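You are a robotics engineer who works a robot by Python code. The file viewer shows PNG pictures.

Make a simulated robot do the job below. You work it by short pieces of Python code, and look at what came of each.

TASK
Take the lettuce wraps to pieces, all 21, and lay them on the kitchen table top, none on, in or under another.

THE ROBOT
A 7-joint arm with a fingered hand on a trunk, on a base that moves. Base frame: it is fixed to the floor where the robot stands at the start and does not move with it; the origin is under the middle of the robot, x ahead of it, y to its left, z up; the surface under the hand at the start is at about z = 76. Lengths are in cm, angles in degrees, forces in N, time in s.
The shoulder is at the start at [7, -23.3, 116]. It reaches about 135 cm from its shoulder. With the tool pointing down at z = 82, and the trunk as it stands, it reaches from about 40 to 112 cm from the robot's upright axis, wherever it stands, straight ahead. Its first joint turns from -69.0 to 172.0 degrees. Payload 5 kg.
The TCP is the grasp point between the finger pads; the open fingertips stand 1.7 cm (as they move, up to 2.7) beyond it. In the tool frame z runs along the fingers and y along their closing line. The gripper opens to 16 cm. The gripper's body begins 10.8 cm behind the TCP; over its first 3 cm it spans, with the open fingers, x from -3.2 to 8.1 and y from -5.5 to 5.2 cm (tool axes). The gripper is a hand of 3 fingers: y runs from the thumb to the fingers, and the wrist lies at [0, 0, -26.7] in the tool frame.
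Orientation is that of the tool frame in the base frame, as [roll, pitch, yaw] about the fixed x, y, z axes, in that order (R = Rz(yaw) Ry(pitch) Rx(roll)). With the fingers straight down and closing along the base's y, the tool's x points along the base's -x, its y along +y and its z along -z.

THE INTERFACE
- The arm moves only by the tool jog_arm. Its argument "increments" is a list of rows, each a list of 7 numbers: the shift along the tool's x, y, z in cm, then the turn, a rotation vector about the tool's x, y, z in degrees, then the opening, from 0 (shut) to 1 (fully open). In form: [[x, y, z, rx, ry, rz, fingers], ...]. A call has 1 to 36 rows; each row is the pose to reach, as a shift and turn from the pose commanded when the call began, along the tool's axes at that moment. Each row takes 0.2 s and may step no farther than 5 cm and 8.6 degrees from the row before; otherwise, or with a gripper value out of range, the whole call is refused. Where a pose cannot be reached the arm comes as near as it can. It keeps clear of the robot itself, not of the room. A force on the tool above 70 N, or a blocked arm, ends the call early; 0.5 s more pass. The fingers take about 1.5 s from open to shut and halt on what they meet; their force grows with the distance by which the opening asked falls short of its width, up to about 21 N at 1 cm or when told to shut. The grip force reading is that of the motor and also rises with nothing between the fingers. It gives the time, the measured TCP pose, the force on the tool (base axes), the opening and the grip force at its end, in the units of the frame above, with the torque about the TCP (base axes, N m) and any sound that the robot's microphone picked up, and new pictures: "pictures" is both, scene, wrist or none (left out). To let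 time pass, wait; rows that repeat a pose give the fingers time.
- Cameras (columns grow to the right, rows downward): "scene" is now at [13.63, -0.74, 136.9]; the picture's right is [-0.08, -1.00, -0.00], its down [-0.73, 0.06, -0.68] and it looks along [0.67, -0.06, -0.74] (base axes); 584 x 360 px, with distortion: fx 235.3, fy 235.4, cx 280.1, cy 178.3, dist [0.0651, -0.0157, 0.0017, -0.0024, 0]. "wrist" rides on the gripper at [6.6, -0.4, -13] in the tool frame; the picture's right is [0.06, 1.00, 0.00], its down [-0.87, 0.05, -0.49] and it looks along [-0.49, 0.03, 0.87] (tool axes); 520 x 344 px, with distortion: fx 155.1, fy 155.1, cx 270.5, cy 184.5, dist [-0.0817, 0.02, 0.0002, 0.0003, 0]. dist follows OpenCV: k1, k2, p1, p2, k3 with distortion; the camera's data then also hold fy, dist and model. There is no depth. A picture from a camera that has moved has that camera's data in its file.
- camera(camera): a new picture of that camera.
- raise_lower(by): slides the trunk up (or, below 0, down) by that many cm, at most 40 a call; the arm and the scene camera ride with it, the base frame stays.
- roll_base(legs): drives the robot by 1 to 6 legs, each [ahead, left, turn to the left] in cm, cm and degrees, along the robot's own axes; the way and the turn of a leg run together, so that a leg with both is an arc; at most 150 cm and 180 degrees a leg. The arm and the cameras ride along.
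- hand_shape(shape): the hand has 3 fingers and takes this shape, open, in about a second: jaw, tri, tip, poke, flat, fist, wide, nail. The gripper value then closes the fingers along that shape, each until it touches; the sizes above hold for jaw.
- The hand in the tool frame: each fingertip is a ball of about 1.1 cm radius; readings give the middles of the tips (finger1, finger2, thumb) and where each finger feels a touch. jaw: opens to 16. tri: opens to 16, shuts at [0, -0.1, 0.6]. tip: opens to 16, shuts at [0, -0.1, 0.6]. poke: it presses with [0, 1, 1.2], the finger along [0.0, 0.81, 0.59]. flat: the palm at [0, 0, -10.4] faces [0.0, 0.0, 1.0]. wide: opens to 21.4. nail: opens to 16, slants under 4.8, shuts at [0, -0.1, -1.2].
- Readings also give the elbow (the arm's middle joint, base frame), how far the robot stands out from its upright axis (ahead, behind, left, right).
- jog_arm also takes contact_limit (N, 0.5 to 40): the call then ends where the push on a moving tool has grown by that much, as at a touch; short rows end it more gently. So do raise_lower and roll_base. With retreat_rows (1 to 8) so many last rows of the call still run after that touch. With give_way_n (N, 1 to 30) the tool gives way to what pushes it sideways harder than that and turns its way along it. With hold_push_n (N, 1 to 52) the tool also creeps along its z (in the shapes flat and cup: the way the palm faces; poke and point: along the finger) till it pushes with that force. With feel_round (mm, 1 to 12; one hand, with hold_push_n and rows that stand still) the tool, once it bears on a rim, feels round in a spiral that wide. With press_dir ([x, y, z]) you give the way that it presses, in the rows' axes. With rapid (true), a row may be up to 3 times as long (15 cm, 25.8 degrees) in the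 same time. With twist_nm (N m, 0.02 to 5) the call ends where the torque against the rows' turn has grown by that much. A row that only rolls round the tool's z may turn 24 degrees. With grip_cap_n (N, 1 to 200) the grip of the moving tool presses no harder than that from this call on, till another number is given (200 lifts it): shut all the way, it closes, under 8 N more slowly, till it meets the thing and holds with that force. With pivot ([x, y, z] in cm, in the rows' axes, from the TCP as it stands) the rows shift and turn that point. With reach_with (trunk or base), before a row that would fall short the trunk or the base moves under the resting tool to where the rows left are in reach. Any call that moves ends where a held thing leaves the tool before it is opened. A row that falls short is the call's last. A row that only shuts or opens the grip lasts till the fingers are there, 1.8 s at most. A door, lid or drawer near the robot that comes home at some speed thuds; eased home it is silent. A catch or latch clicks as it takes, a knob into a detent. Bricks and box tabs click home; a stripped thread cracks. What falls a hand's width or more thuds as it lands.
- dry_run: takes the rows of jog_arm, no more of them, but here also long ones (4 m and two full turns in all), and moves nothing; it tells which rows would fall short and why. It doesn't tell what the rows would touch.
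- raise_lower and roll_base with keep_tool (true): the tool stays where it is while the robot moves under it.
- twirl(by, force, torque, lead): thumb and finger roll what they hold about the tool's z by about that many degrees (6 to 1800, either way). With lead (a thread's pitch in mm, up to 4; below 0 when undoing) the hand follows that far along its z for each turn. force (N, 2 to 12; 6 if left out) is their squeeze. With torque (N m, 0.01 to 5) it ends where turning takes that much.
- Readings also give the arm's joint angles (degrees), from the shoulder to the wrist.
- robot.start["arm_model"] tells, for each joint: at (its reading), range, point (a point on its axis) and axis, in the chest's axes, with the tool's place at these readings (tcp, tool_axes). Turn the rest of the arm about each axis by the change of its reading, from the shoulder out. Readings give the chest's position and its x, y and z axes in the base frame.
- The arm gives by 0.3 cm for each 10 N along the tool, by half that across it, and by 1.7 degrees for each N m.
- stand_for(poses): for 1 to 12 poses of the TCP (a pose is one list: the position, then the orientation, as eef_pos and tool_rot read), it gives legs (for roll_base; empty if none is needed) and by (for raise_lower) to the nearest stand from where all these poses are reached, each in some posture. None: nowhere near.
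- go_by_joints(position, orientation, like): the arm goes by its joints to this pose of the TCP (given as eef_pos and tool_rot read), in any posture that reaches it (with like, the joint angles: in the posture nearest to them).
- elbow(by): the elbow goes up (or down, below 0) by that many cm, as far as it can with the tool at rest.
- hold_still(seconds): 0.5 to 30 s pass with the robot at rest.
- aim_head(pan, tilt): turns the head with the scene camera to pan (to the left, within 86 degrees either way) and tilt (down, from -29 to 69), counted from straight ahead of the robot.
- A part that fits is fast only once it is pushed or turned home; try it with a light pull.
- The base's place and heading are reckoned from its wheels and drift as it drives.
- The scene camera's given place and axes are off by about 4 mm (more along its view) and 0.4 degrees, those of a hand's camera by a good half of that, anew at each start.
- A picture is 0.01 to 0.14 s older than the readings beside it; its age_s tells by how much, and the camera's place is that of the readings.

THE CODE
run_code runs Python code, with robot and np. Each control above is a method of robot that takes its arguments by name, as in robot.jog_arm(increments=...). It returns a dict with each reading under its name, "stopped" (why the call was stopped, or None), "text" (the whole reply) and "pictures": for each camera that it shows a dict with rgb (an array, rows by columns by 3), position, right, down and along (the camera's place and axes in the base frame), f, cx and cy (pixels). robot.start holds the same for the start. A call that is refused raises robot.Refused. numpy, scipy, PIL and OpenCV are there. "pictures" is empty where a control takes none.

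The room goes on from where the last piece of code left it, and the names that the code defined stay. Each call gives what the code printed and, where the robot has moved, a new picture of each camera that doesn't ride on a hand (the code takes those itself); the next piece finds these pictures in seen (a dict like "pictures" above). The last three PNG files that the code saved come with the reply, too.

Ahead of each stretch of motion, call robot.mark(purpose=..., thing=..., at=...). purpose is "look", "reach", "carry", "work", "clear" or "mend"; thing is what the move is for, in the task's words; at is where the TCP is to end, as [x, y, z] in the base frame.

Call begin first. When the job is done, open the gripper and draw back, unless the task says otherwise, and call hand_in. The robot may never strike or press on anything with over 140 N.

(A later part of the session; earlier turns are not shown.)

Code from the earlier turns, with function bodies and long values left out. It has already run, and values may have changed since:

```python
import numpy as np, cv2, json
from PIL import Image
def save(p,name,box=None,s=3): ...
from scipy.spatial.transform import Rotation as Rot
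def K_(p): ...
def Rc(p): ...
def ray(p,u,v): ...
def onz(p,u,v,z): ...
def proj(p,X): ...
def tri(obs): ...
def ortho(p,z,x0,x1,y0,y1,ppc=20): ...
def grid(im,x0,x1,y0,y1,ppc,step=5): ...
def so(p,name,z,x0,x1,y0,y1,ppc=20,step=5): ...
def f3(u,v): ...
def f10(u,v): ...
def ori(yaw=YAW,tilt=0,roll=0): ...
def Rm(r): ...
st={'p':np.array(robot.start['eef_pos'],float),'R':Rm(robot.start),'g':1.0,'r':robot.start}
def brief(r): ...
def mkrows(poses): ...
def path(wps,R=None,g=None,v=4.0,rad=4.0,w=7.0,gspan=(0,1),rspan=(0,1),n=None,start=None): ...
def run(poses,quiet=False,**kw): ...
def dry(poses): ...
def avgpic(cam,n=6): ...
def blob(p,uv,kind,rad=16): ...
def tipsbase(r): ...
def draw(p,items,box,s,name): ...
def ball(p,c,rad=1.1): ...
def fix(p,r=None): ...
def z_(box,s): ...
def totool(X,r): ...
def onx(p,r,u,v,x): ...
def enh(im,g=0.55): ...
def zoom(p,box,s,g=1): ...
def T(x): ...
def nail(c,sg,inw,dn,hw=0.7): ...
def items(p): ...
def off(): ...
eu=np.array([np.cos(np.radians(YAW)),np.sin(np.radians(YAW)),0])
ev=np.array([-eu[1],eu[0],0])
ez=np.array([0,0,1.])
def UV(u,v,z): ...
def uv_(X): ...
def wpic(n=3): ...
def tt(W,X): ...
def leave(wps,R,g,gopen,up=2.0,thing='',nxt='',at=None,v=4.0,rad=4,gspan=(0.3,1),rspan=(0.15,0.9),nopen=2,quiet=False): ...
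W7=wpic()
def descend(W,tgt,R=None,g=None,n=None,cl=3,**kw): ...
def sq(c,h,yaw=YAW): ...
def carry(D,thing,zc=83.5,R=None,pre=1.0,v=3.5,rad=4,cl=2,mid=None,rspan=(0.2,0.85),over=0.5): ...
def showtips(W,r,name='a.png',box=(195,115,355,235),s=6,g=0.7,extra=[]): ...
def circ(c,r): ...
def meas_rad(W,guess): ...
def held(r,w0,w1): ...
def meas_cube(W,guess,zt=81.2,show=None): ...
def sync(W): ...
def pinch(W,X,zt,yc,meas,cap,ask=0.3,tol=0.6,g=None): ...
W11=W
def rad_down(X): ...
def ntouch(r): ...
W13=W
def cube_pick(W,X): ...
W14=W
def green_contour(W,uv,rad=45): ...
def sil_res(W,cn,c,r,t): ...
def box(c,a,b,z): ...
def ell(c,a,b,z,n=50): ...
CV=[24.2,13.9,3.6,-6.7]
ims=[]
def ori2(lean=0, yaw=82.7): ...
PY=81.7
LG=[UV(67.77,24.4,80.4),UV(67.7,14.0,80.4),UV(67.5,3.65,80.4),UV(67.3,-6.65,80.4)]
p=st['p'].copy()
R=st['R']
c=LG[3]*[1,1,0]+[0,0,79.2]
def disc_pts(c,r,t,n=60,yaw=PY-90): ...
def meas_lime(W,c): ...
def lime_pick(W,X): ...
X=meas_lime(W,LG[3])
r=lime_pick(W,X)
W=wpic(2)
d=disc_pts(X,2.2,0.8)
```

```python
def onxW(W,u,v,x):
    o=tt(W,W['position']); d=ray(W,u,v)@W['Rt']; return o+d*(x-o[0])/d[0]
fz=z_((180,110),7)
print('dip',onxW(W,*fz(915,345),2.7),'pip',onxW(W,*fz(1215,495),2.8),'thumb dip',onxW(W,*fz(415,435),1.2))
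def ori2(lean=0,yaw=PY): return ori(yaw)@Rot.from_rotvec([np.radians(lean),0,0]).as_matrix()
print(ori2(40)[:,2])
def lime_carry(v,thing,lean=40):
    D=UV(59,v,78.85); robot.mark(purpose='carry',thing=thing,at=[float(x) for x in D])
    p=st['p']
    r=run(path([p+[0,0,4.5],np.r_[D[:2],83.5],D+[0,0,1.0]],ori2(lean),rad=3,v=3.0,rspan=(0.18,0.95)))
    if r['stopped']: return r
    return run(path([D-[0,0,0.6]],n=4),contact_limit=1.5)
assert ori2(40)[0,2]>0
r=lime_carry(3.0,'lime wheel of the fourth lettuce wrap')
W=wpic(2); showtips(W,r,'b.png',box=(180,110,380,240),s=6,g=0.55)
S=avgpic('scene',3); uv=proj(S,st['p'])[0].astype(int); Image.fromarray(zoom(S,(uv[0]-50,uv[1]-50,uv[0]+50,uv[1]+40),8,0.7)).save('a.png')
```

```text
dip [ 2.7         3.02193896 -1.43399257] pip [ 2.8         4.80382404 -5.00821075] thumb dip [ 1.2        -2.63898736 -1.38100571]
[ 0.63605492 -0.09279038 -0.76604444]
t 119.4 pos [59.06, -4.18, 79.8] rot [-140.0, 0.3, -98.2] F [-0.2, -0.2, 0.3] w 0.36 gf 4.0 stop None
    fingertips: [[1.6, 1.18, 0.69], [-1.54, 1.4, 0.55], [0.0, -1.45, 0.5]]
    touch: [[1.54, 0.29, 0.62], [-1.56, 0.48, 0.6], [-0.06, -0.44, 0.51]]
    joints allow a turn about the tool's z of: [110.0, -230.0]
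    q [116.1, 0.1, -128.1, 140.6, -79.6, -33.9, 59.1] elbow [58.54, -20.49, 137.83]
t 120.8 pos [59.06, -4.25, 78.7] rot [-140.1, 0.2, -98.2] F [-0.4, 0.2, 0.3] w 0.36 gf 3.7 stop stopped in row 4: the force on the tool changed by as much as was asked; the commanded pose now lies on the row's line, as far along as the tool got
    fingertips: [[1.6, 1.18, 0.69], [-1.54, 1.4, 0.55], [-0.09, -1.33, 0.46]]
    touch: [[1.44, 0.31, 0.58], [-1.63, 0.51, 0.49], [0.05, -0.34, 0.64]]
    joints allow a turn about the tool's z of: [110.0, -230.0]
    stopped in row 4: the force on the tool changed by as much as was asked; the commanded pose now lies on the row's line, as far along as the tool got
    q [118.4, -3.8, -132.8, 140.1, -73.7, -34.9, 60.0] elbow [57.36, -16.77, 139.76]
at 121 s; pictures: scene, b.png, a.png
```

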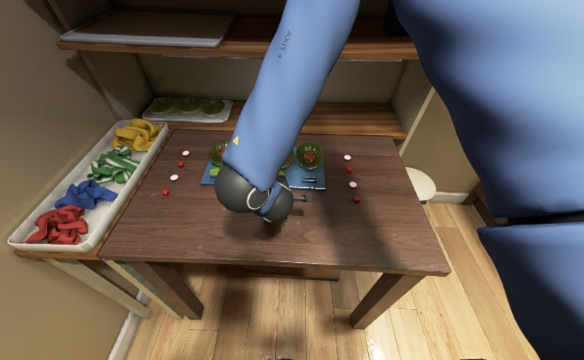

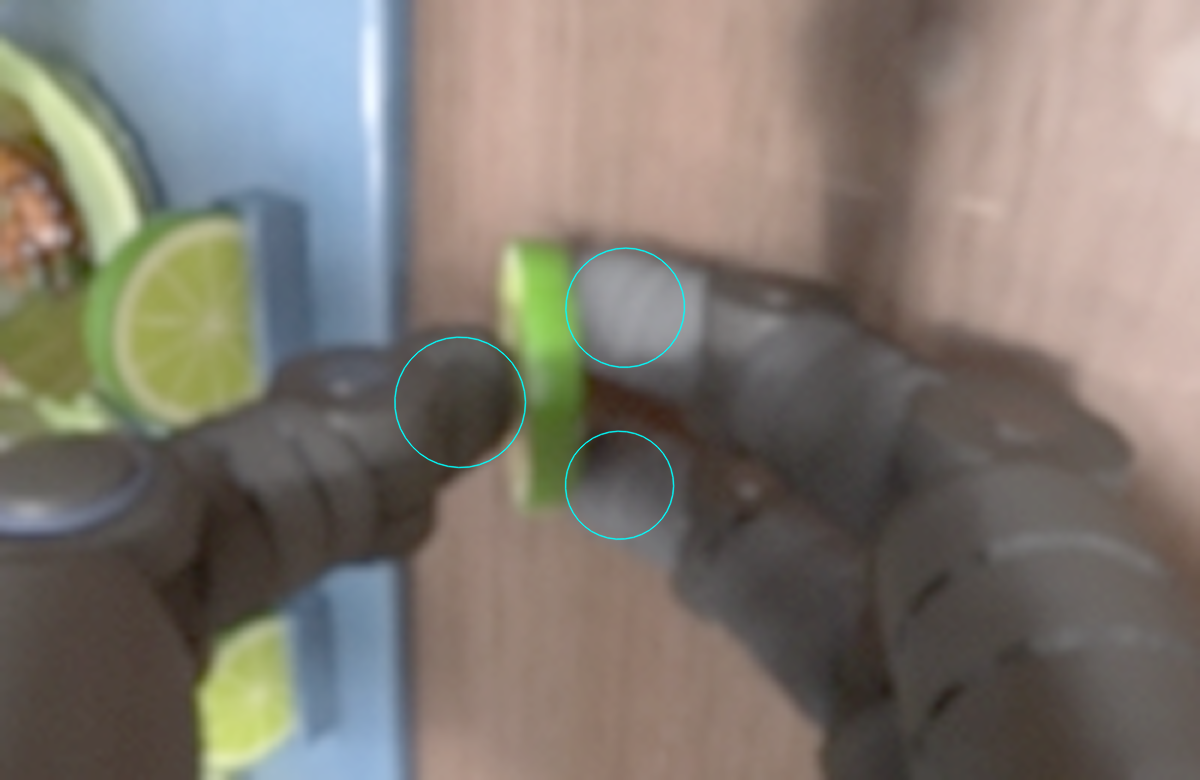

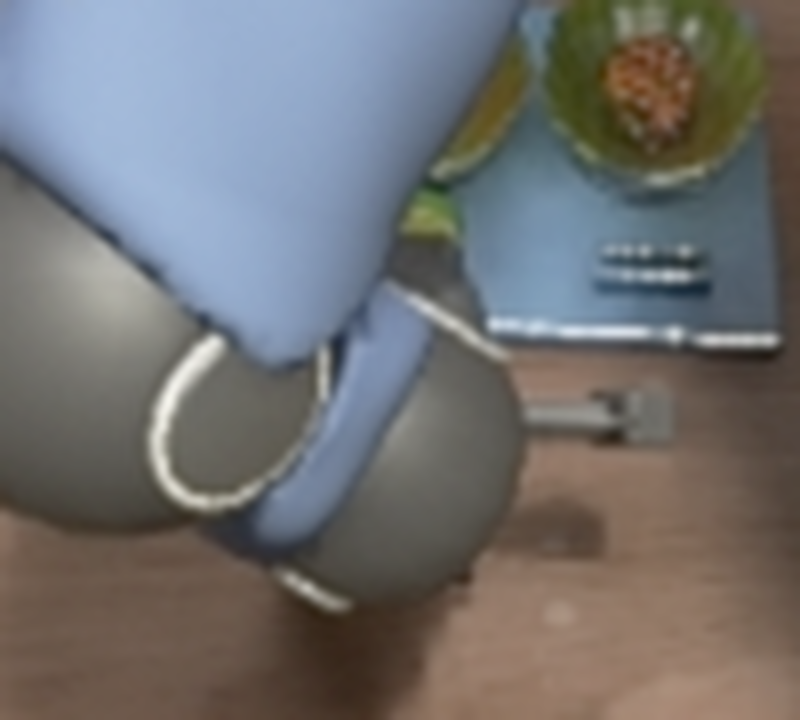

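```python
def lime_release(thing):
    p,R=st['p'].copy(),st['R']; g=1.7/16
    robot.mark(purpose='clear',thing=thing,at=[float(x) for x in p-3.6*eu+1.2*ez])
    return run([(p+0.1*ez,R,g)]+path([p-3.0*eu+0.1*ez,p-3.6*eu+1.2*ez],ori2(28),start=(p+0.1*ez,R,g),n=7,rad=1))
def lime_reach(i,thing):
    robot.mark(purpose='reach',thing=thing,at=[float(x) for x in LG[i]])
    p=st['p']; H=LG[i]-0.3*eu
    r=run(path([np.r_[p[:2]+2*eu[:2],85.5],H+[0,0,6],H+[0,0,4]],ori(PY),1.8/16,rspan=(0,0.8)))
    W=wpic(); print('settled',W['tcp'],'cmd',st['p']); return W
r=lime_release('lime wheel of the fourth lettuce wrap')
W=wpic(2); save(W,'a.png',s=2)
W=lime_reach(2,'lime wheel of the third lettuce wrap'); save(W,'b.png',s=2)
X=meas_lime(W,LG[2])
```

```text
t 123.7 pos [55.5, -3.73, 79.7] rot [-151.9, -0.1, -98.3] F [0.3, -0.4, 0.9] w 1.62 gf 0.0 stop None
    fingertips: [[1.46, 1.94, 0.59], [-1.51, 1.82, 0.58], [0.0, -2.02, 0.4]]
    joints allow a turn about the tool's z of: [120.0, -220.0]
    q [120.0, 5.0, -126.5, 140.8, -67.1, -23.4, 47.7] elbow [56.59, -25.2, 141.67]
t 125.8 pos [67.27, -5.06, 84.39] rot [-179.8, -0.3, -98.7] F [0.5, -0.5, 0.1] w 1.68 gf 0.0 stop None
    fingertips: [[1.47, 2.02, 0.62], [-1.51, 1.82, 0.58], [0.0, -2.02, 0.4]]
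    joints allow a turn about the tool's z of: [170.0, -180.0]
    q [120.4, 21.1, -124.2, 115.3, -58.7, 16.1, 8.7] elbow [54.24, -40.37, 140.68]
settled [67.26520269 -4.87276625 84.44011316] cmd [67.11909236 -4.91832698 84.4       ]
lime [67.45  3.79 79.2 ] tool [-0.1  -0.09  5.24]
at 126 s; pictures: scene, a.png, b.png
```

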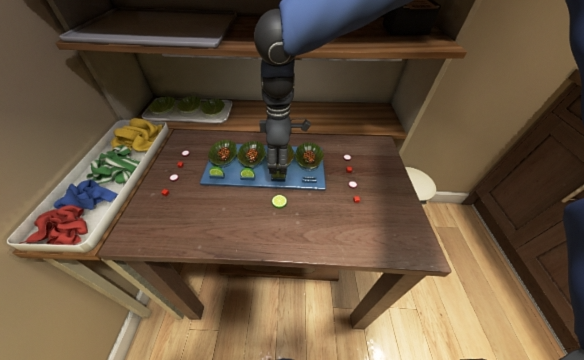

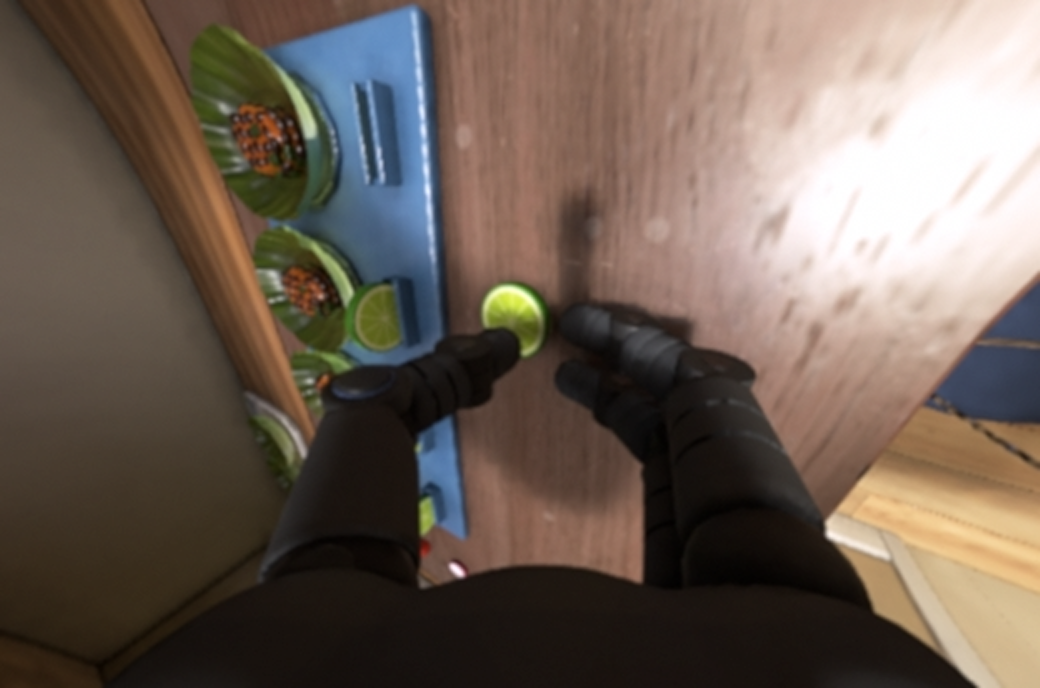

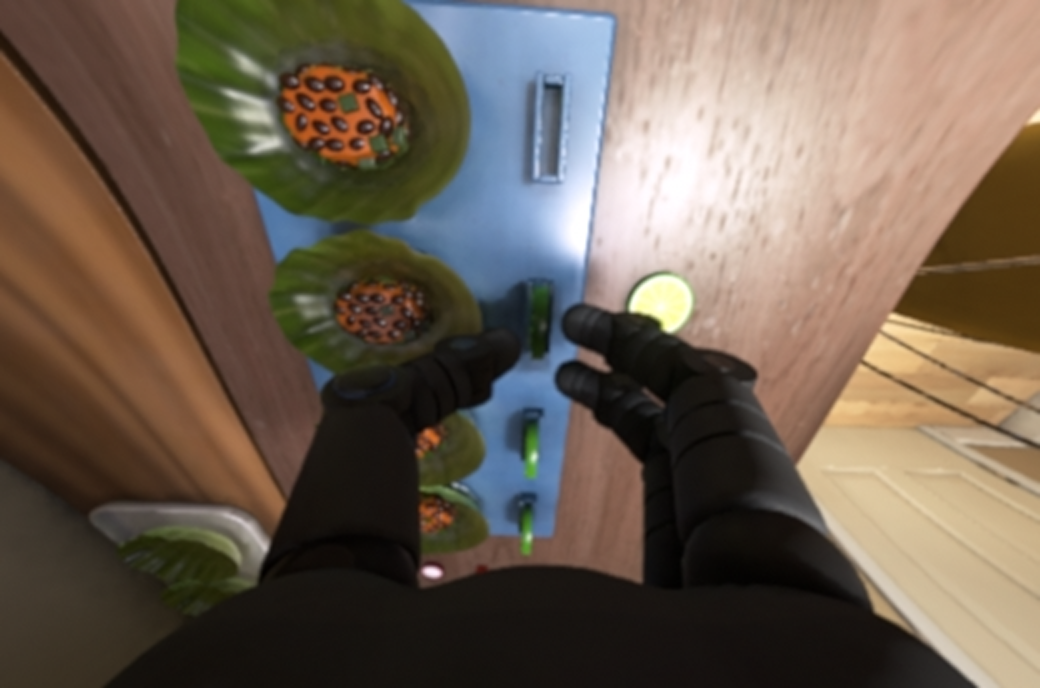

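```python
def lime_pick(W,X):
    tgt=np.r_[X[:2],80.4]+0.2*st['R'][:,1]
    r=run(path([tgt],None,n=5),contact_limit=2.5)
    assert r['stopped'] is None
    W2=wpic(2); X2=meas_lime(W2,X); st['W']=W2
    e=X2+0.05*st['R'][:,1]-W2['tcp']; e[2]=0; print('error left',np.round(e,2),'z',W2['tcp'][2])
    assert np.linalg.norm(e)<0.6
    P=st['p']+e; R=st['R']
    return run([(P,R,1.4/16),(P,R,0.0),(P,R,0.0)],grip_cap_n=4)
def do_lime(X,v,name):
    r=lime_pick(W,X)
    assert held(r,0.2,0.8) and ntouch(r)==3
    r=lime_carry(v,name)
    assert r['stopped'] is None or 'changed by' in r['stopped']
    assert ntouch(r)>=2
    return lime_release(name)
r=do_lime(X,10.5,'lime wheel of the third lettuce wrap')
W=wpic(2); save(W,'a.png',s=2)
W=lime_reach(1,'lime wheel of the second lettuce wrap'); save(W,'b.png',s=2); W17=W
X=meas_lime(W,LG[1])
```

```text
t 127.8 pos [67.25, -5.11, 80.16] rot [-179.8, -0.3, -98.7] F [-0.4, 0.6, -0.1] w 1.68 gf 0.0 stop None
    fingertips: [[1.47, 2.02, 0.62], [-1.51, 1.82, 0.58], [0.0, -2.02, 0.4]]
    joints allow a turn about the tool's z of: [170.0, -180.0]
    q [117.6, 20.4, -125.7, 115.0, -57.3, 12.8, 8.8] elbow [55.5, -40.01, 138.25]
lime [67.42  3.56 79.2 ] tool [-0.14 -0.18  1.08]
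error left [0.15 0.11 0.  ] z 80.28328703474796
t 129.3 pos [67.34, -4.89, 80.2] rot [-179.7, -0.3, -98.7] F [0.5, 0.6, 0.7] w 0.18 gf 4.4 stop None
    mean force: [0.31, -0.54, 0.93]
    fingertips: [[1.54, 1.4, 0.63], [-1.49, 1.31, 0.67], [0.03, -1.3, 0.5]]
    touch: [[1.51, 0.43, 0.6], [-1.48, 0.43, 0.62], [0.02, -0.28, 0.6]]
    joints allow a turn about the tool's z of: [170.0, -180.0]
    q [117.5, 20.4, -125.6, 114.8, -57.3, 12.9, 8.7] elbow [55.49, -39.6, 138.17]
Traceback (most recent call last):
  File "code41", line 18, in <module>
    r=do_lime(X,10.5,'lime wheel of the third lettuce wrap')
  File "code41", line 13, in do_lime
    assert held(r,0.2,0.8) and ntouch(r)==3
           ^^^^^^^^^^^^^^^^^^^^^^^^^^^^^^^^
AssertionError
at 129 s; pictures: scene
```

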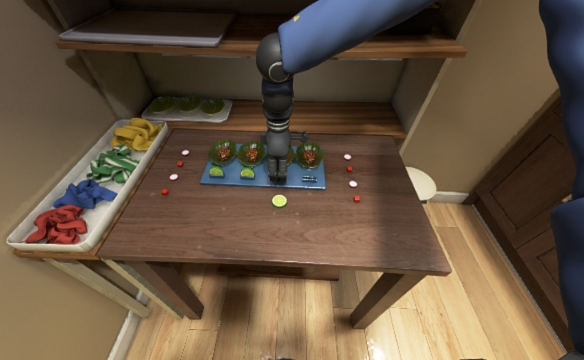

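```python
def lime_carry(v,thing,lean=40):
    D=UV(59,v,78.7); robot.mark(purpose='carry',thing=thing,at=[float(x) for x in D])
    p=st['p']
    r=run(path([p+[0,0,4.5],np.r_[D[:2],83.5],D+[0,0,1.0]],ori2(lean),rad=3,v=3.0,rspan=(0.18,0.95)))
    if r['stopped']: return r
    return run(path([D-[0,0,0.6]],n=4),contact_limit=1.5)
def lay_lime(v,name):
    r=lime_carry(v,name)
    assert r['stopped'] is None or 'changed by' in r['stopped']
    assert ntouch(r)>=2
    return lime_release(name)
r=lay_lime(10.5,'lime wheel of the third lettuce wrap')
W=wpic(2); save(W,'a.png',s=2)
W=lime_reach(1,'lime wheel of the second lettuce wrap'); save(W,'b.png',s=2); W17=W
X=meas_lime(W,LG[1])
```

```text
t 132.0 pos [59.93, 2.95, 79.68] rot [-139.8, -0.3, -98.4] F [0.4, -0.7, -0.1] w 0.29 gf 3.8 stop None
    fingertips: [[1.47, 1.38, 0.6], [-1.49, 1.31, 0.67], [0.03, -1.3, 0.5]]
    touch: [[1.57, 0.44, 0.65], [-1.42, 0.35, 0.58], [0.01, -0.31, 0.49]]
    joints allow a turn about the tool's z of: [110.0, -230.0]
    q [120.2, -9.3, -128.1, 134.3, -73.3, -27.6, 59.2] elbow [55.53, -11.08, 140.87]
t 133.4 pos [59.87, 2.81, 78.34] rot [-139.8, -0.3, -98.4] F [0.0, 0.0, 1.7] w 0.33 gf 3.7 stop stopped in row 4: the force on the tool changed by as much as was asked; the commanded pose now lies on the row's line, as far along as the tool got
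    fingertips: [[1.47, 1.38, 0.6], [-1.38, 1.24, 0.6], [0.03, -1.3, 0.5]]
    touch: [[1.65, 0.45, 0.52], [-1.48, 0.23, 0.62], [-0.02, -0.37, 0.63]]
    joints allow a turn about the tool's z of: [110.0, -230.0]
    stopped in row 4: the force on the tool changed by as much as was asked; the commanded pose now lies on the row's line, as far along as the tool got
    q [119.0, -9.6, -128.9, 133.9, -73.4, -28.6, 59.4] elbow [56.34, -10.84, 139.67]
t 136.3 pos [56.21, 3.13, 79.61] rot [-151.9, 0.2, -98.3] F [0.7, 0.4, 0.3] w 1.77 gf 0.1 stop None
    fingertips: [[1.37, 2.0, 0.66], [-1.51, 1.92, 0.51], [-0.02, -2.11, 0.43]]
    joints allow a turn about the tool's z of: [120.0, -220.0]
    q [119.7, -1.1, -123.0, 135.3, -67.4, -19.0, 49.4] elbow [56.81, -18.94, 141.24]
t 138.4 pos [68.56, 5.22, 84.7] rot [179.8, -0.1, -98.4] F [0.2, -0.2, 0.9] w 1.84 gf 0.0 stop None
    fingertips: [[1.51, 1.88, 0.59], [-1.51, 1.92, 0.51], [-0.02, -2.11, 0.43]]
    joints allow a turn about the tool's z of: [160.0, -190.0]
    q [118.2, 11.9, -120.2, 108.2, -59.3, 19.1, 12.3] elbow [57.04, -31.79, 140.25]
settled [68.51788933  5.22236803 84.73294624] cmd [68.63258995  5.32236758 84.4       ]
lime [67.74 13.99 79.2 ] tool [-0.13 -0.47  5.53]
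at 138 s; pictures: scene, a.png, b.png
```

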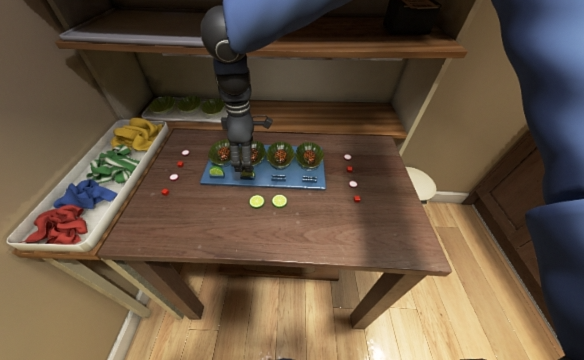

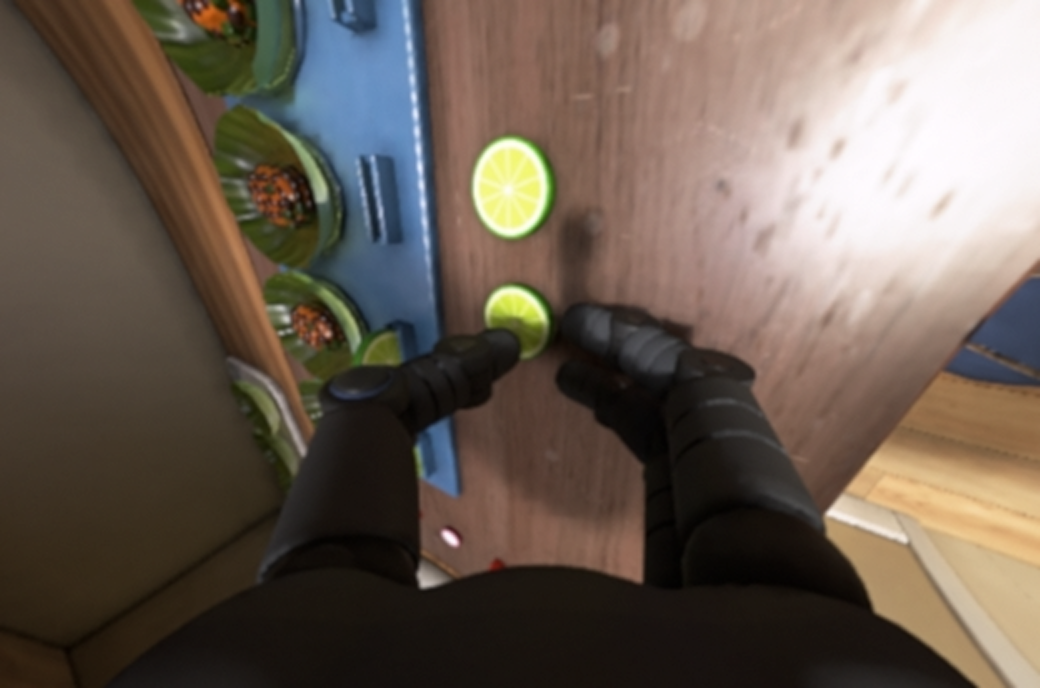

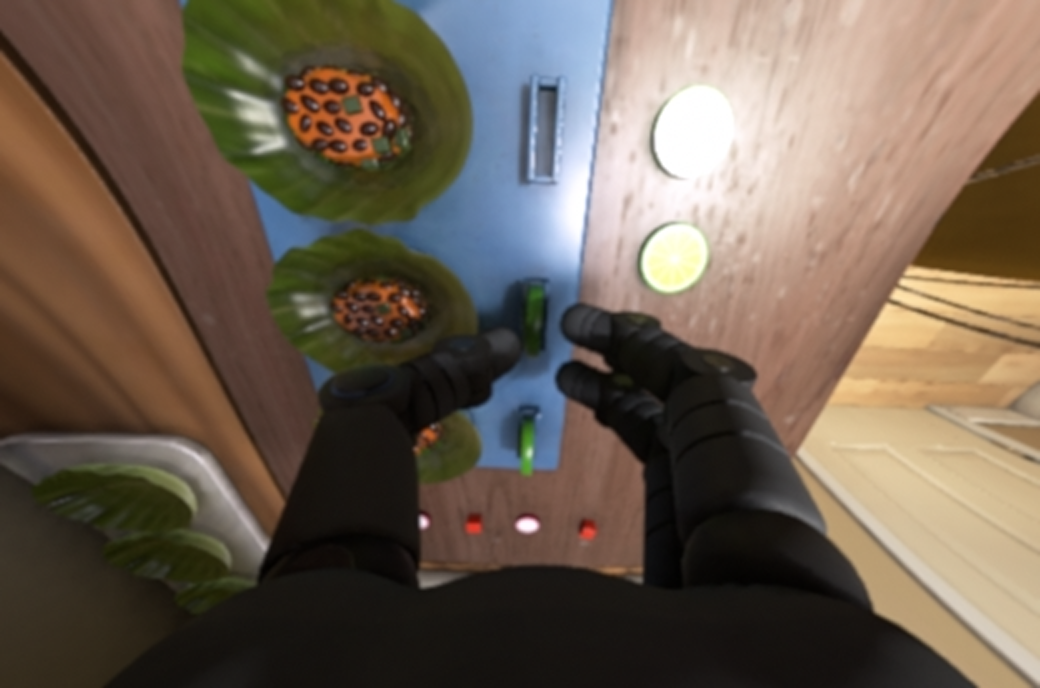

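```python
def do_lime(X,v,name):
    r=lime_pick(W,X)
    assert held(r,0.05,0.9) and ntouch(r)==3
    return lay_lime(v,name)
r=do_lime(X,18,'lime wheel of the second lettuce wrap')
W=lime_reach(0,'lime wheel of the first lettuce wrap'); save(W,'b.png',s=2); W18=W
X=meas_lime(W,LG[0])
```

```text
t 140.4 pos [68.61, 5.04, 80.34] rot [179.9, -0.2, -98.4] F [-0.1, -1.1, -0.1] w 1.84 gf 0.0 stop None
    fingertips: [[1.51, 1.88, 0.59], [-1.51, 1.92, 0.51], [-0.02, -2.11, 0.43]]
    joints allow a turn about the tool's z of: [160.0, -190.0]
    q [115.1, 11.3, -121.9, 107.6, -58.0, 15.8, 12.1] elbow [58.28, -31.27, 137.23]
lime [67.62 14.01 79.2 ] tool [-0.24 -0.13  1.16]
error left [0.11 0.22 0.  ] z 80.36340739745921
t 141.9 pos [68.79, 5.35, 80.52] rot [179.9, -0.1, -98.4] F [-0.2, -0.1, 0.1] w 0.4 gf 4.0 stop None
    mean force: [0.3, -0.11, -0.37]
    fingertips: [[1.52, 1.29, 0.61], [-1.52, 1.17, 0.57], [-0.05, -1.38, 0.44]]
    touch: [[1.5, 0.45, 0.58], [-1.48, 0.27, 0.63], [-0.01, -0.43, 0.54]]
    joints allow a turn about the tool's z of: [160.0, -190.0]
    q [115.1, 11.1, -121.7, 107.4, -58.0, 15.8, 12.2] elbow [58.4, -30.82, 137.28]
t 144.5 pos [60.69, 10.37, 79.82] rot [-140.2, -0.1, -98.3] F [0.1, -0.3, -0.5] w 0.28 gf 4.4 stop None
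    fingertips: [[1.5, 1.21, 0.63], [-1.55, 1.2, 0.72], [-0.05, -1.38, 0.44]]
    touch: [[1.53, 0.4, 0.67], [-1.49, 0.28, 0.61], [-0.04, -0.51, 0.49]]
    joints allow a turn about the tool's z of: [110.0, -150.0]
    q [120.5, -13.7, -124.6, 127.4, -72.4, -22.3, 56.7] elbow [54.32, -7.2, 140.86]
t 146.0 pos [60.59, 10.21, 78.63] rot [-140.2, -0.2, -98.3] F [-0.3, -0.5, 0.2] w 0.28 gf 4.7 stop stopped in row 4: the force on the tool changed by as much as was asked; the commanded pose now lies on the row's line, as far along as the tool got
    fingertips: [[1.41, 1.26, 0.58], [-1.55, 1.2, 0.72], [-0.05, -1.38, 0.44]]
    touch: [[1.54, 0.41, 0.5], [-1.44, 0.24, 0.55], [0.0, -0.44, 0.62]]
    joints allow a turn about the tool's z of: [110.0, -150.0]
    stopped in row 4: the force on the tool changed by as much as was asked; the commanded pose now lies on the row's line, as far along as the tool got
    q [119.3, -14.3, -125.5, 126.9, -72.4, -23.4, 57.0] elbow [55.01, -6.58, 140.09]
t 148.7 pos [57.09, 10.69, 79.82] rot [-151.8, 0.3, -98.3] F [-0.2, -0.4, 0.6] w 1.6 gf 0.0 stop None
    fingertips: [[1.44, 1.93, 0.74], [-1.48, 1.98, 0.64], [0.03, -2.05, 0.46]]
    joints allow a turn about the tool's z of: [120.0, -220.0]
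    q [119.4, -7.0, -120.0, 128.1, -67.7, -14.5, 49.3] elbow [55.97, -13.27, 140.84]
t 150.7 pos [70.16, 15.65, 84.35] rot [179.9, 0.0, -98.5] F [0.2, -0.2, 0.2] w 1.67 gf 0.0 stop None
    fingertips: [[1.44, 1.93, 0.74], [-1.48, 2.03, 0.59], [-0.03, -2.05, 0.48]]
    joints allow a turn about the tool's z of: [160.0, -200.0]
    q [115.4, 2.4, -117.4, 98.2, -60.6, 21.3, 13.7] elbow [58.61, -22.2, 138.4]
settled [70.30145604 15.56702684 84.37298486] cmd [70.02349449 15.62917526 84.4       ]
lime [68.05 24.34 79.2 ] tool [ 0.03 -0.31  5.17]
at 151 s; pictures: scene, b.png
```

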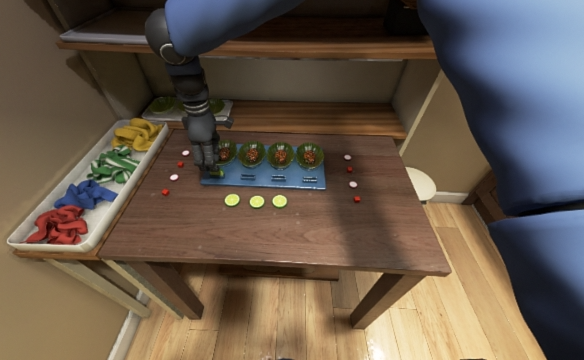

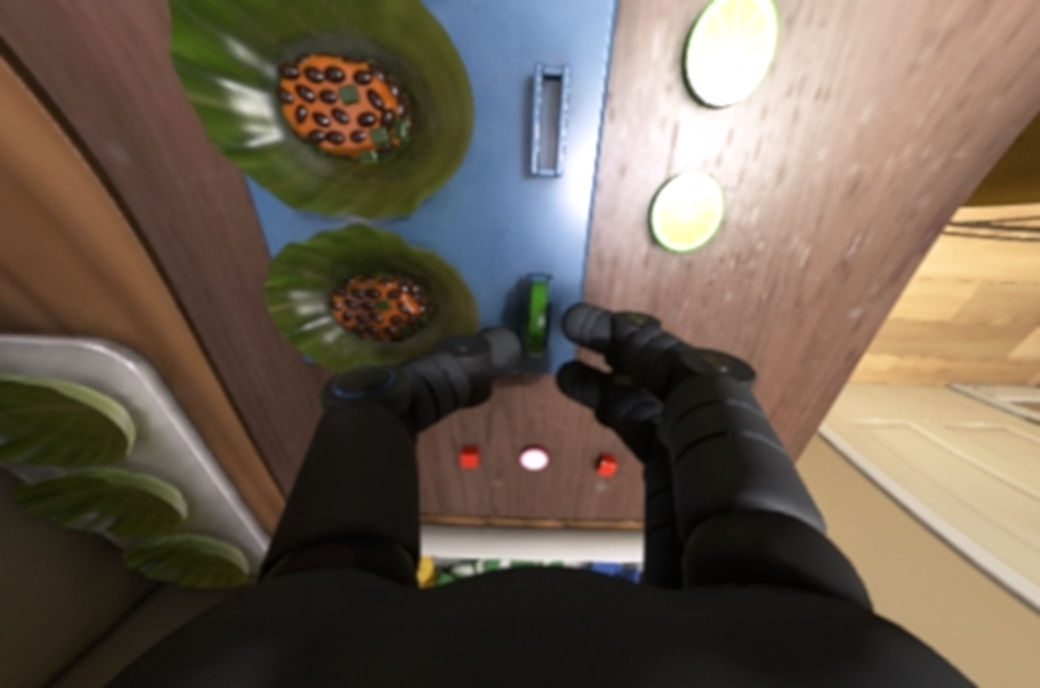

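```python
r=do_lime(X,25.5,'lime wheel of the first lettuce wrap')
FG=[UV(77.8,24.15,79.0),UV(77.6,13.85,79.0),UV(77.4,3.55,79.0),UV(77.25,-6.7,79.0)]
robot.mark(purpose='reach',thing='filling of the first lettuce wrap',at=[float(x) for x in FG[0]])
p=st['p']
r=run(path([np.r_[p[:2]+3*eu[:2],85],FG[0]+[0,0,7],FG[0]+[0,0,4.5]],ori(PY),6.4/16,rspan=(0,0.8),gspan=(0.1,0.7)))
W=wpic(4); print('settled',W['tcp'],'cmd',st['p']); W19=W; r19=r
save(W,'a.png',s=2.5)
def orthoUV(p,z,u0,u1,v0,v1,ppc=50,step=1):
    q=dict(p); M=np.array([eu,ev,ez]); q['position']=M@p['position']
    for k in ('right','down','along'): q[k]=M@np.array(p[k])
    return grid(ortho(q,z,u0,u1,v0,v1,ppc),u0,u1,v0,v1,ppc,step)
Image.fromarray(np.hstack([orthoUV(dict(P,rgb=enh(P['rgb'],0.7)),78.5,70,86,18,30,55) for P in (W19,W7)])).save('b.png')
```

```text
t 152.9 pos [70.58, 15.75, 80.24] rot [180.0, 0.0, -98.5] F [-0.6, 0.7, 0.9] w 1.72 gf 0.0 stop None
    fingertips: [[1.44, 1.93, 0.74], [-1.48, 2.03, 0.59], [-0.03, -2.05, 0.48]]
    joints allow a turn about the tool's z of: [160.0, -200.0]
    q [112.8, 1.7, -119.2, 97.4, -59.0, 18.9, 13.6] elbow [59.45, -21.57, 135.87]
lime [67.65 24.42 79.2 ] tool [0.18 0.31 1.1 ]
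error left [-0.38 -0.12  0.  ] z 80.29831214546105
t 154.6 pos [70.06, 15.6, 80.46] rot [180.0, 0.0, -98.5] F [0.0, -0.4, -0.3] w 0.58 gf 4.2 stop None
    mean force: [-0.29, -0.21, 0.38]
    fingertips: [[1.52, 1.02, 0.64], [-1.47, 1.12, 0.57], [-0.01, -1.67, 0.44]]
    touch: [[1.46, 0.12, 0.61], [-1.52, 0.08, 0.68], [0.07, -0.53, 0.49]]
    joints allow a turn about the tool's z of: [160.0, -200.0]
    q [112.9, 1.9, -119.0, 98.2, -59.0, 18.5, 14.1] elbow [59.53, -21.76, 135.69]
t 157.7 pos [61.94, 17.87, 79.8] rot [-140.1, 0.1, -98.1] F [0.7, -0.3, 0.4] w 0.55 gf 4.4 stop None
    fingertips: [[1.43, 1.06, 0.61], [-1.51, 1.05, 0.55], [-0.01, -1.67, 0.44]]
    touch: [[1.43, 0.17, 0.59], [-1.51, 0.11, 0.61], [-0.02, -0.65, 0.53]]
    joints allow a turn about the tool's z of: [120.0, -60.0]
    q [120.2, -18.6, -122.6, 119.0, -71.7, -18.3, 53.6] elbow [53.16, -2.5, 140.07]
t 159.1 pos [61.77, 17.84, 78.72] rot [-140.0, 0.1, -98.1] F [-0.7, -0.4, 0.4] w 0.55 gf 3.4 stop stopped in row 4: the force on the tool changed by as much as was asked; the commanded pose now lies on the row's line, as far along as the tool got
    fingertips: [[1.43, 1.06, 0.61], [-1.5, 1.07, 0.68], [-0.04, -1.58, 0.47]]
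    touch: [[1.55, 0.11, 0.47], [-1.47, 0.28, 0.47], [0.07, -0.67, 0.66]]
    joints allow a turn about the tool's z of: [120.0, -60.0]
    stopped in row 4: the force on the tool changed by as much as was asked; the commanded pose now lies on the row's line, as far along as the tool got
    q [119.3, -19.1, -123.3, 118.6, -71.7, -19.1, 54.0] elbow [53.39, -1.89, 139.01]
t 161.1 pos [58.34, 18.32, 79.75] rot [-152.1, 0.0, -98.6] F [0.1, -0.4, 0.0] w 1.67 gf 0.1 stop None
    fingertips: [[1.51, 1.88, 0.68], [-1.47, 1.87, 0.64], [-0.08, -2.04, 0.52]]
    joints allow a turn about the tool's z of: [120.0, -140.0]
    q [118.8, -12.7, -117.7, 119.4, -67.9, -10.0, 47.2] elbow [55.24, -7.93, 140.09]
t 163.9 pos [80.3, 14.11, 83.49] rot [-179.9, 0.3, -98.5] F [-0.4, 0.3, 0.3] w 6.36 gf 0.1 stop None
    fingertips: [[1.51, 4.2, 0.6], [-1.47, 4.24, 0.57], [0.02, -4.37, 0.5]]
    joints allow a turn about the tool's z of: [180.0, -190.0]
    q [113.7, 0.9, -121.8, 85.0, -60.2, 25.7, 2.9] elbow [59.1, -21.19, 136.16]
settled [80.26926984 14.18719075 83.4709526 ] cmd [80.23799793 14.06862424 83.5       ]
at 164 s; pictures: scene, a.png, b.png
```

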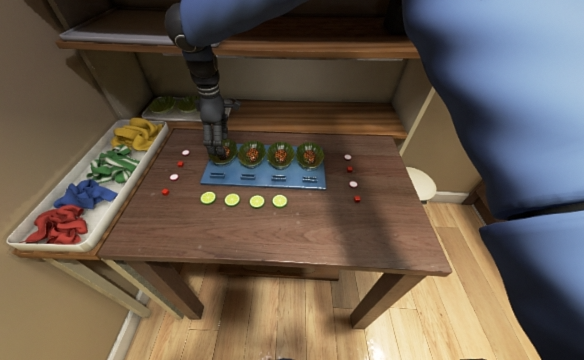

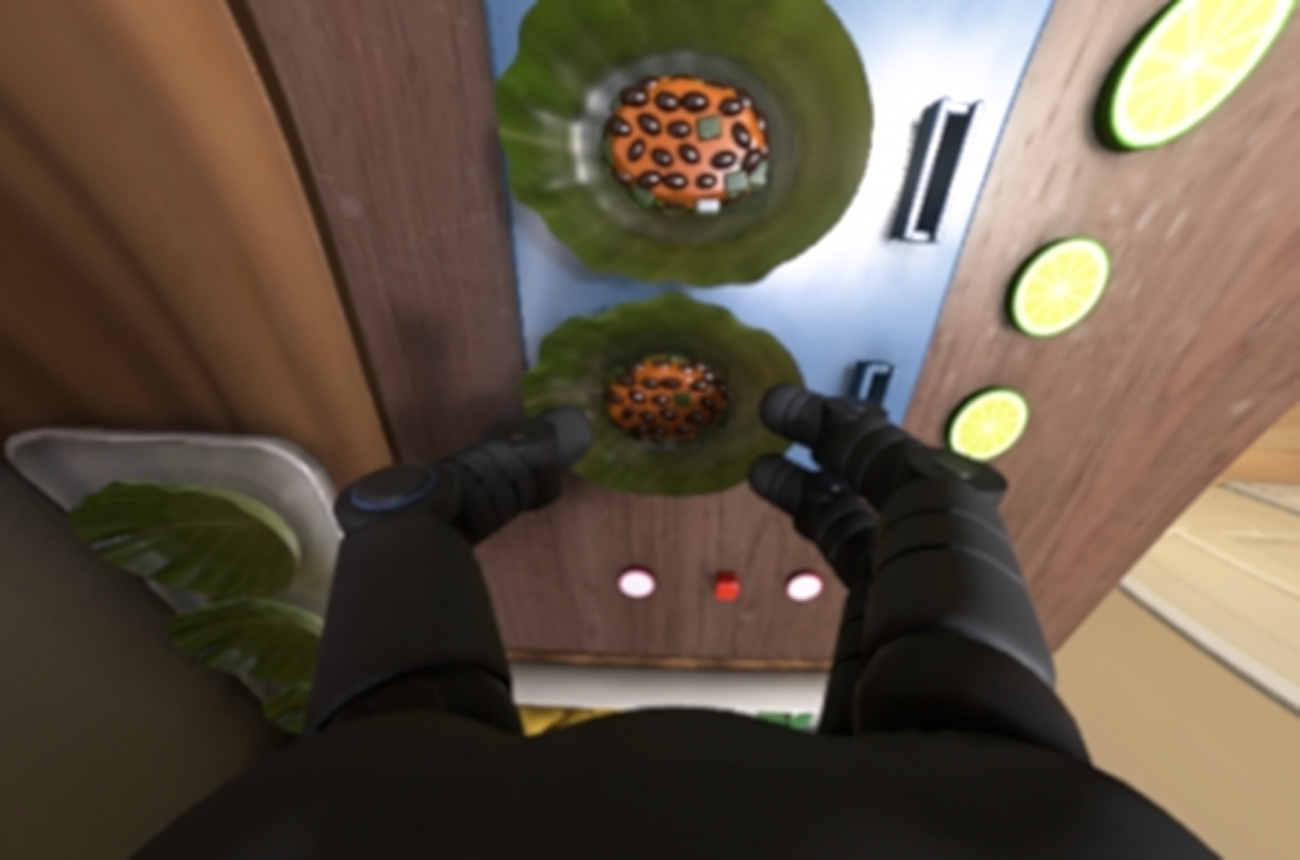

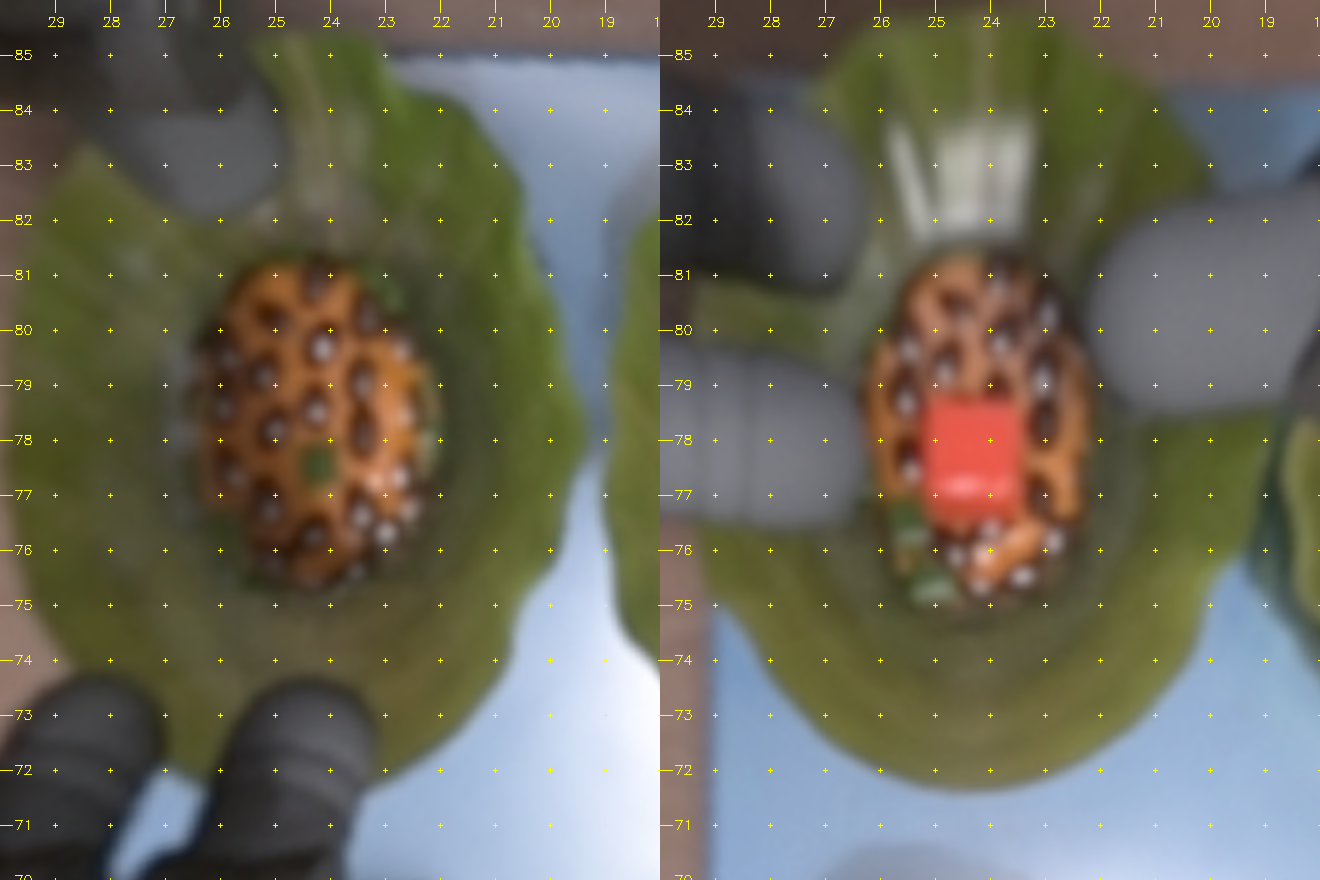

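```python
def meas_fill(W,guess,show=None):
    gu,gv=guess@eu,guess@ev; ppc=30
    q=dict(W); M=np.array([eu,ev,ez]); q['position']=M@W['position']
    for k in ('right','down','along'): q[k]=M@np.array(W[k])
    im=ortho(q,78.6,gu-4.5,gu+4.5,gv-3.5,gv+3.5,ppc).astype(np.float32)
    R_,G_,B_=im[...,0],im[...,1],im[...,2]
    m=((R_-G_)/(R_+G_+10)>0.09).astype(np.uint8); m=cv2.morphologyEx(m,cv2.MORPH_CLOSE,cv2.getStructuringElement(2,(17,17))); m=cv2.morphologyEx(m,cv2.MORPH_OPEN,cv2.getStructuringElement(2,(11,11)))
    n,lab,s_,c=cv2.connectedComponentsWithStats(m); i=1+np.argmax(s_[1:,4]); rr,cc=np.nonzero(lab==i)
    u=gu+4.5-rr/ppc; v=gv+3.5-cc/ppc
    X=UV((u.max()+u.min())/2,(v.max()+v.min())/2,78.6); print('filling',uv_(X),'size',round(np.ptp(u),2),round(np.ptp(v),2),'tool',np.round(tt(W,X),2))
    return X
X=meas_fill(W,FG[0]+0.5*eu)
tgt=UV(78.52,24.25,79.3)
r=run(path([tgt+[0,0,2.2],tgt],None,5.8/16,n=9,gspan=(0,0.4),rad=1),contact_limit=2)
W=wpic(3); W20=W; X=meas_fill(W,X)
showtips(W,r,'b.png',box=(180,110,380,240),s=7,g=0.6)
```

```text
filling [78.3  24.28 78.6 ] size 6.13 4.4 tool [ 0.01 -0.48  4.87]
t 166.3 pos [81.08, 14.1, 80.28] rot [-179.9, 0.3, -98.6] F [0.3, -0.9, 0.2] w 5.74 gf 0.0 stop stopped in row 8: the force on the tool changed by as much as was asked; the commanded pose now lies on the row's line, as far along as the tool got
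    fingertips: [[1.47, 3.92, 0.63], [-1.53, 3.89, 0.56], [-0.02, -4.01, 0.51]]
    touch: [-, -, [-0.65, -4.42, 1.75]]
    joints allow a turn about the tool's z of: [180.0, -190.0]
    stopped in row 8: the force on the tool changed by as much as was asked; the commanded pose now lies on the row's line, as far along as the tool got
    q [111.2, 0.4, -122.8, 83.4, -59.4, 24.1, 2.2] elbow [60.29, -20.34, 134.02]
filling [78.53 24.33 78.6 ] size 6.67 4.9 tool [-0.03  0.02  1.66]
at 166 s; pictures: scene, b.png
```

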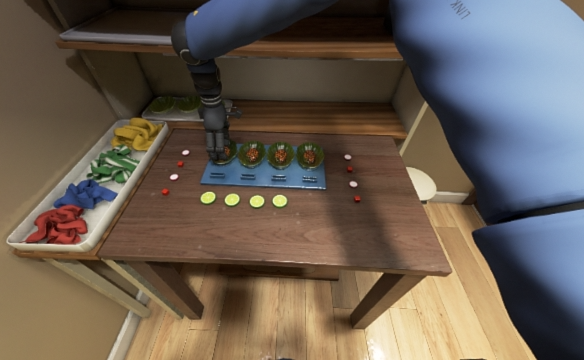

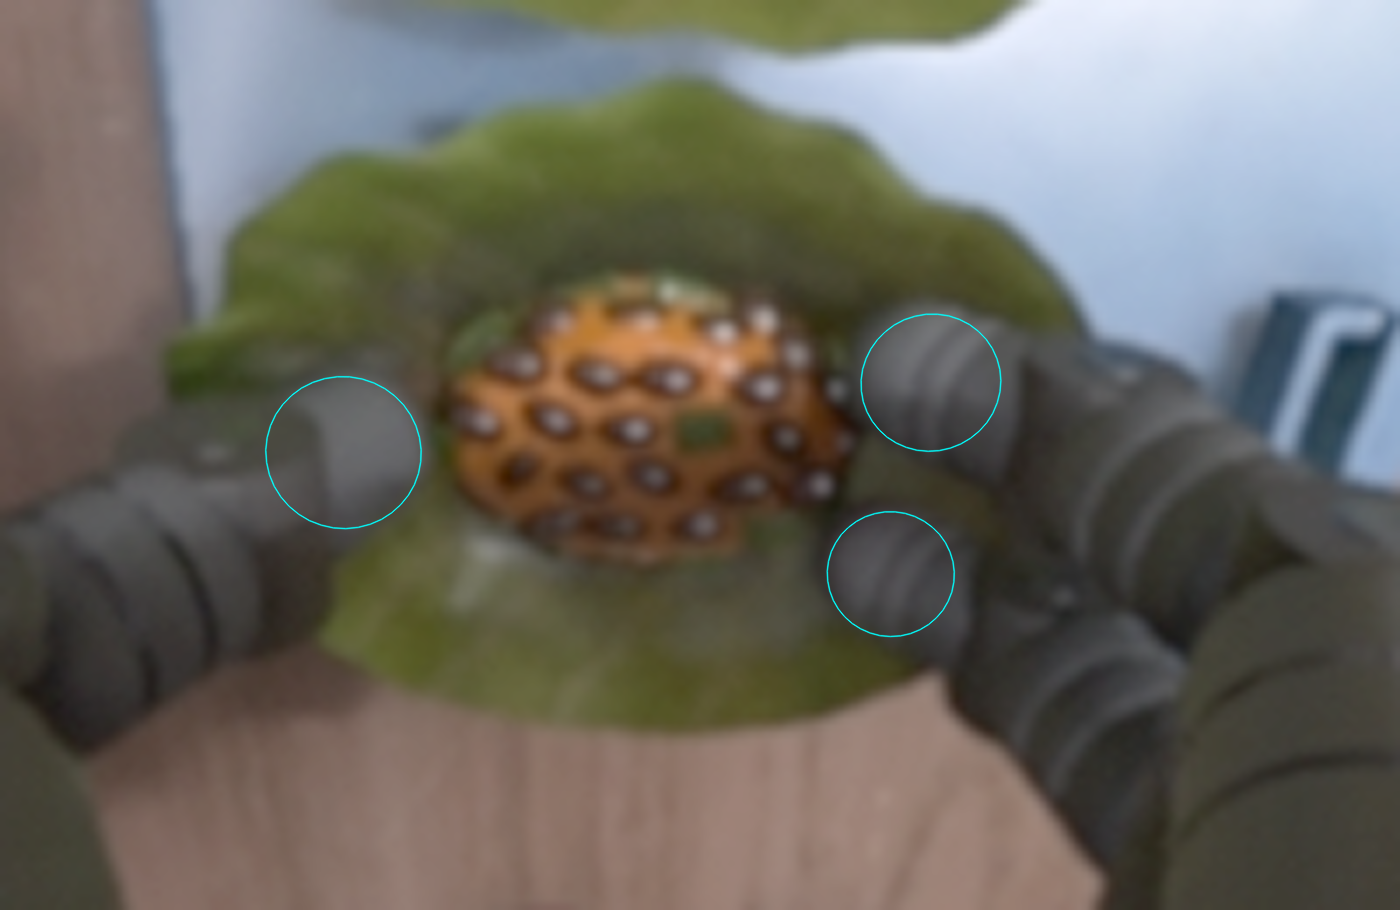

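```python
P,R=st['p'].copy(),st['R']
r=run([(P-0.05*eu,R,5.3/16),(P-0.05*eu-0.2*ez,R,5.0/16),(P-0.05*eu-0.4*ez,R,4.8/16)],grip_cap_n=5,contact_limit=3)
P=st['p'].copy()
r=run([(P,R,3.5/16)]*2)
W=wpic(3)
showtips(W,r,'b.png',box=(180,110,380,240),s=6,g=0.6)
```

```text
t 167.7 pos [80.93, 14.08, 80.22] rot [-180.0, 0.4, -98.4] F [1.7, 0.5, 2.5] w 4.64 gf 4.1 stop stopped in row 3: the force on the tool changed by as much as was asked; the commanded pose now lies on the row's line, as far along as the tool got
    fingertips: [[1.5, 3.24, 0.61], [-1.52, 3.42, 0.52], [-0.01, -3.41, 0.51]]
    touch: [[1.09, 2.86, 1.16], [-1.16, 2.78, 1.19], [0.01, -2.73, 1.12]]
    joints allow a turn about the tool's z of: [180.0, -190.0]
    stopped in row 3: the force on the tool changed by as much as was asked; the commanded pose now lies on the row's line, as far along as the tool got
    q [111.2, 0.5, -122.6, 83.6, -59.5, 24.0, 2.2] elbow [60.1, -20.82, 133.64]
t 168.3 pos [80.92, 14.05, 80.22] rot [-180.0, 0.4, -98.4] F [-0.2, 0.6, 3.6] w 4.62 gf 4.2 stop None
    fingertips: [[1.5, 3.24, 0.61], [-1.51, 3.29, 0.56], [-0.01, -3.41, 0.51]]
    touch: [[1.0, 2.72, 1.08], [-1.06, 2.8, 1.17], [-0.06, -2.68, 1.12]]
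    joints allow a turn about the tool's z of: [180.0, -190.0]
    q [111.2, 0.5, -122.6, 83.7, -59.5, 24.0, 2.2] elbow [60.2, -20.8, 133.99]
at 168 s; pictures: scene, b.png
```

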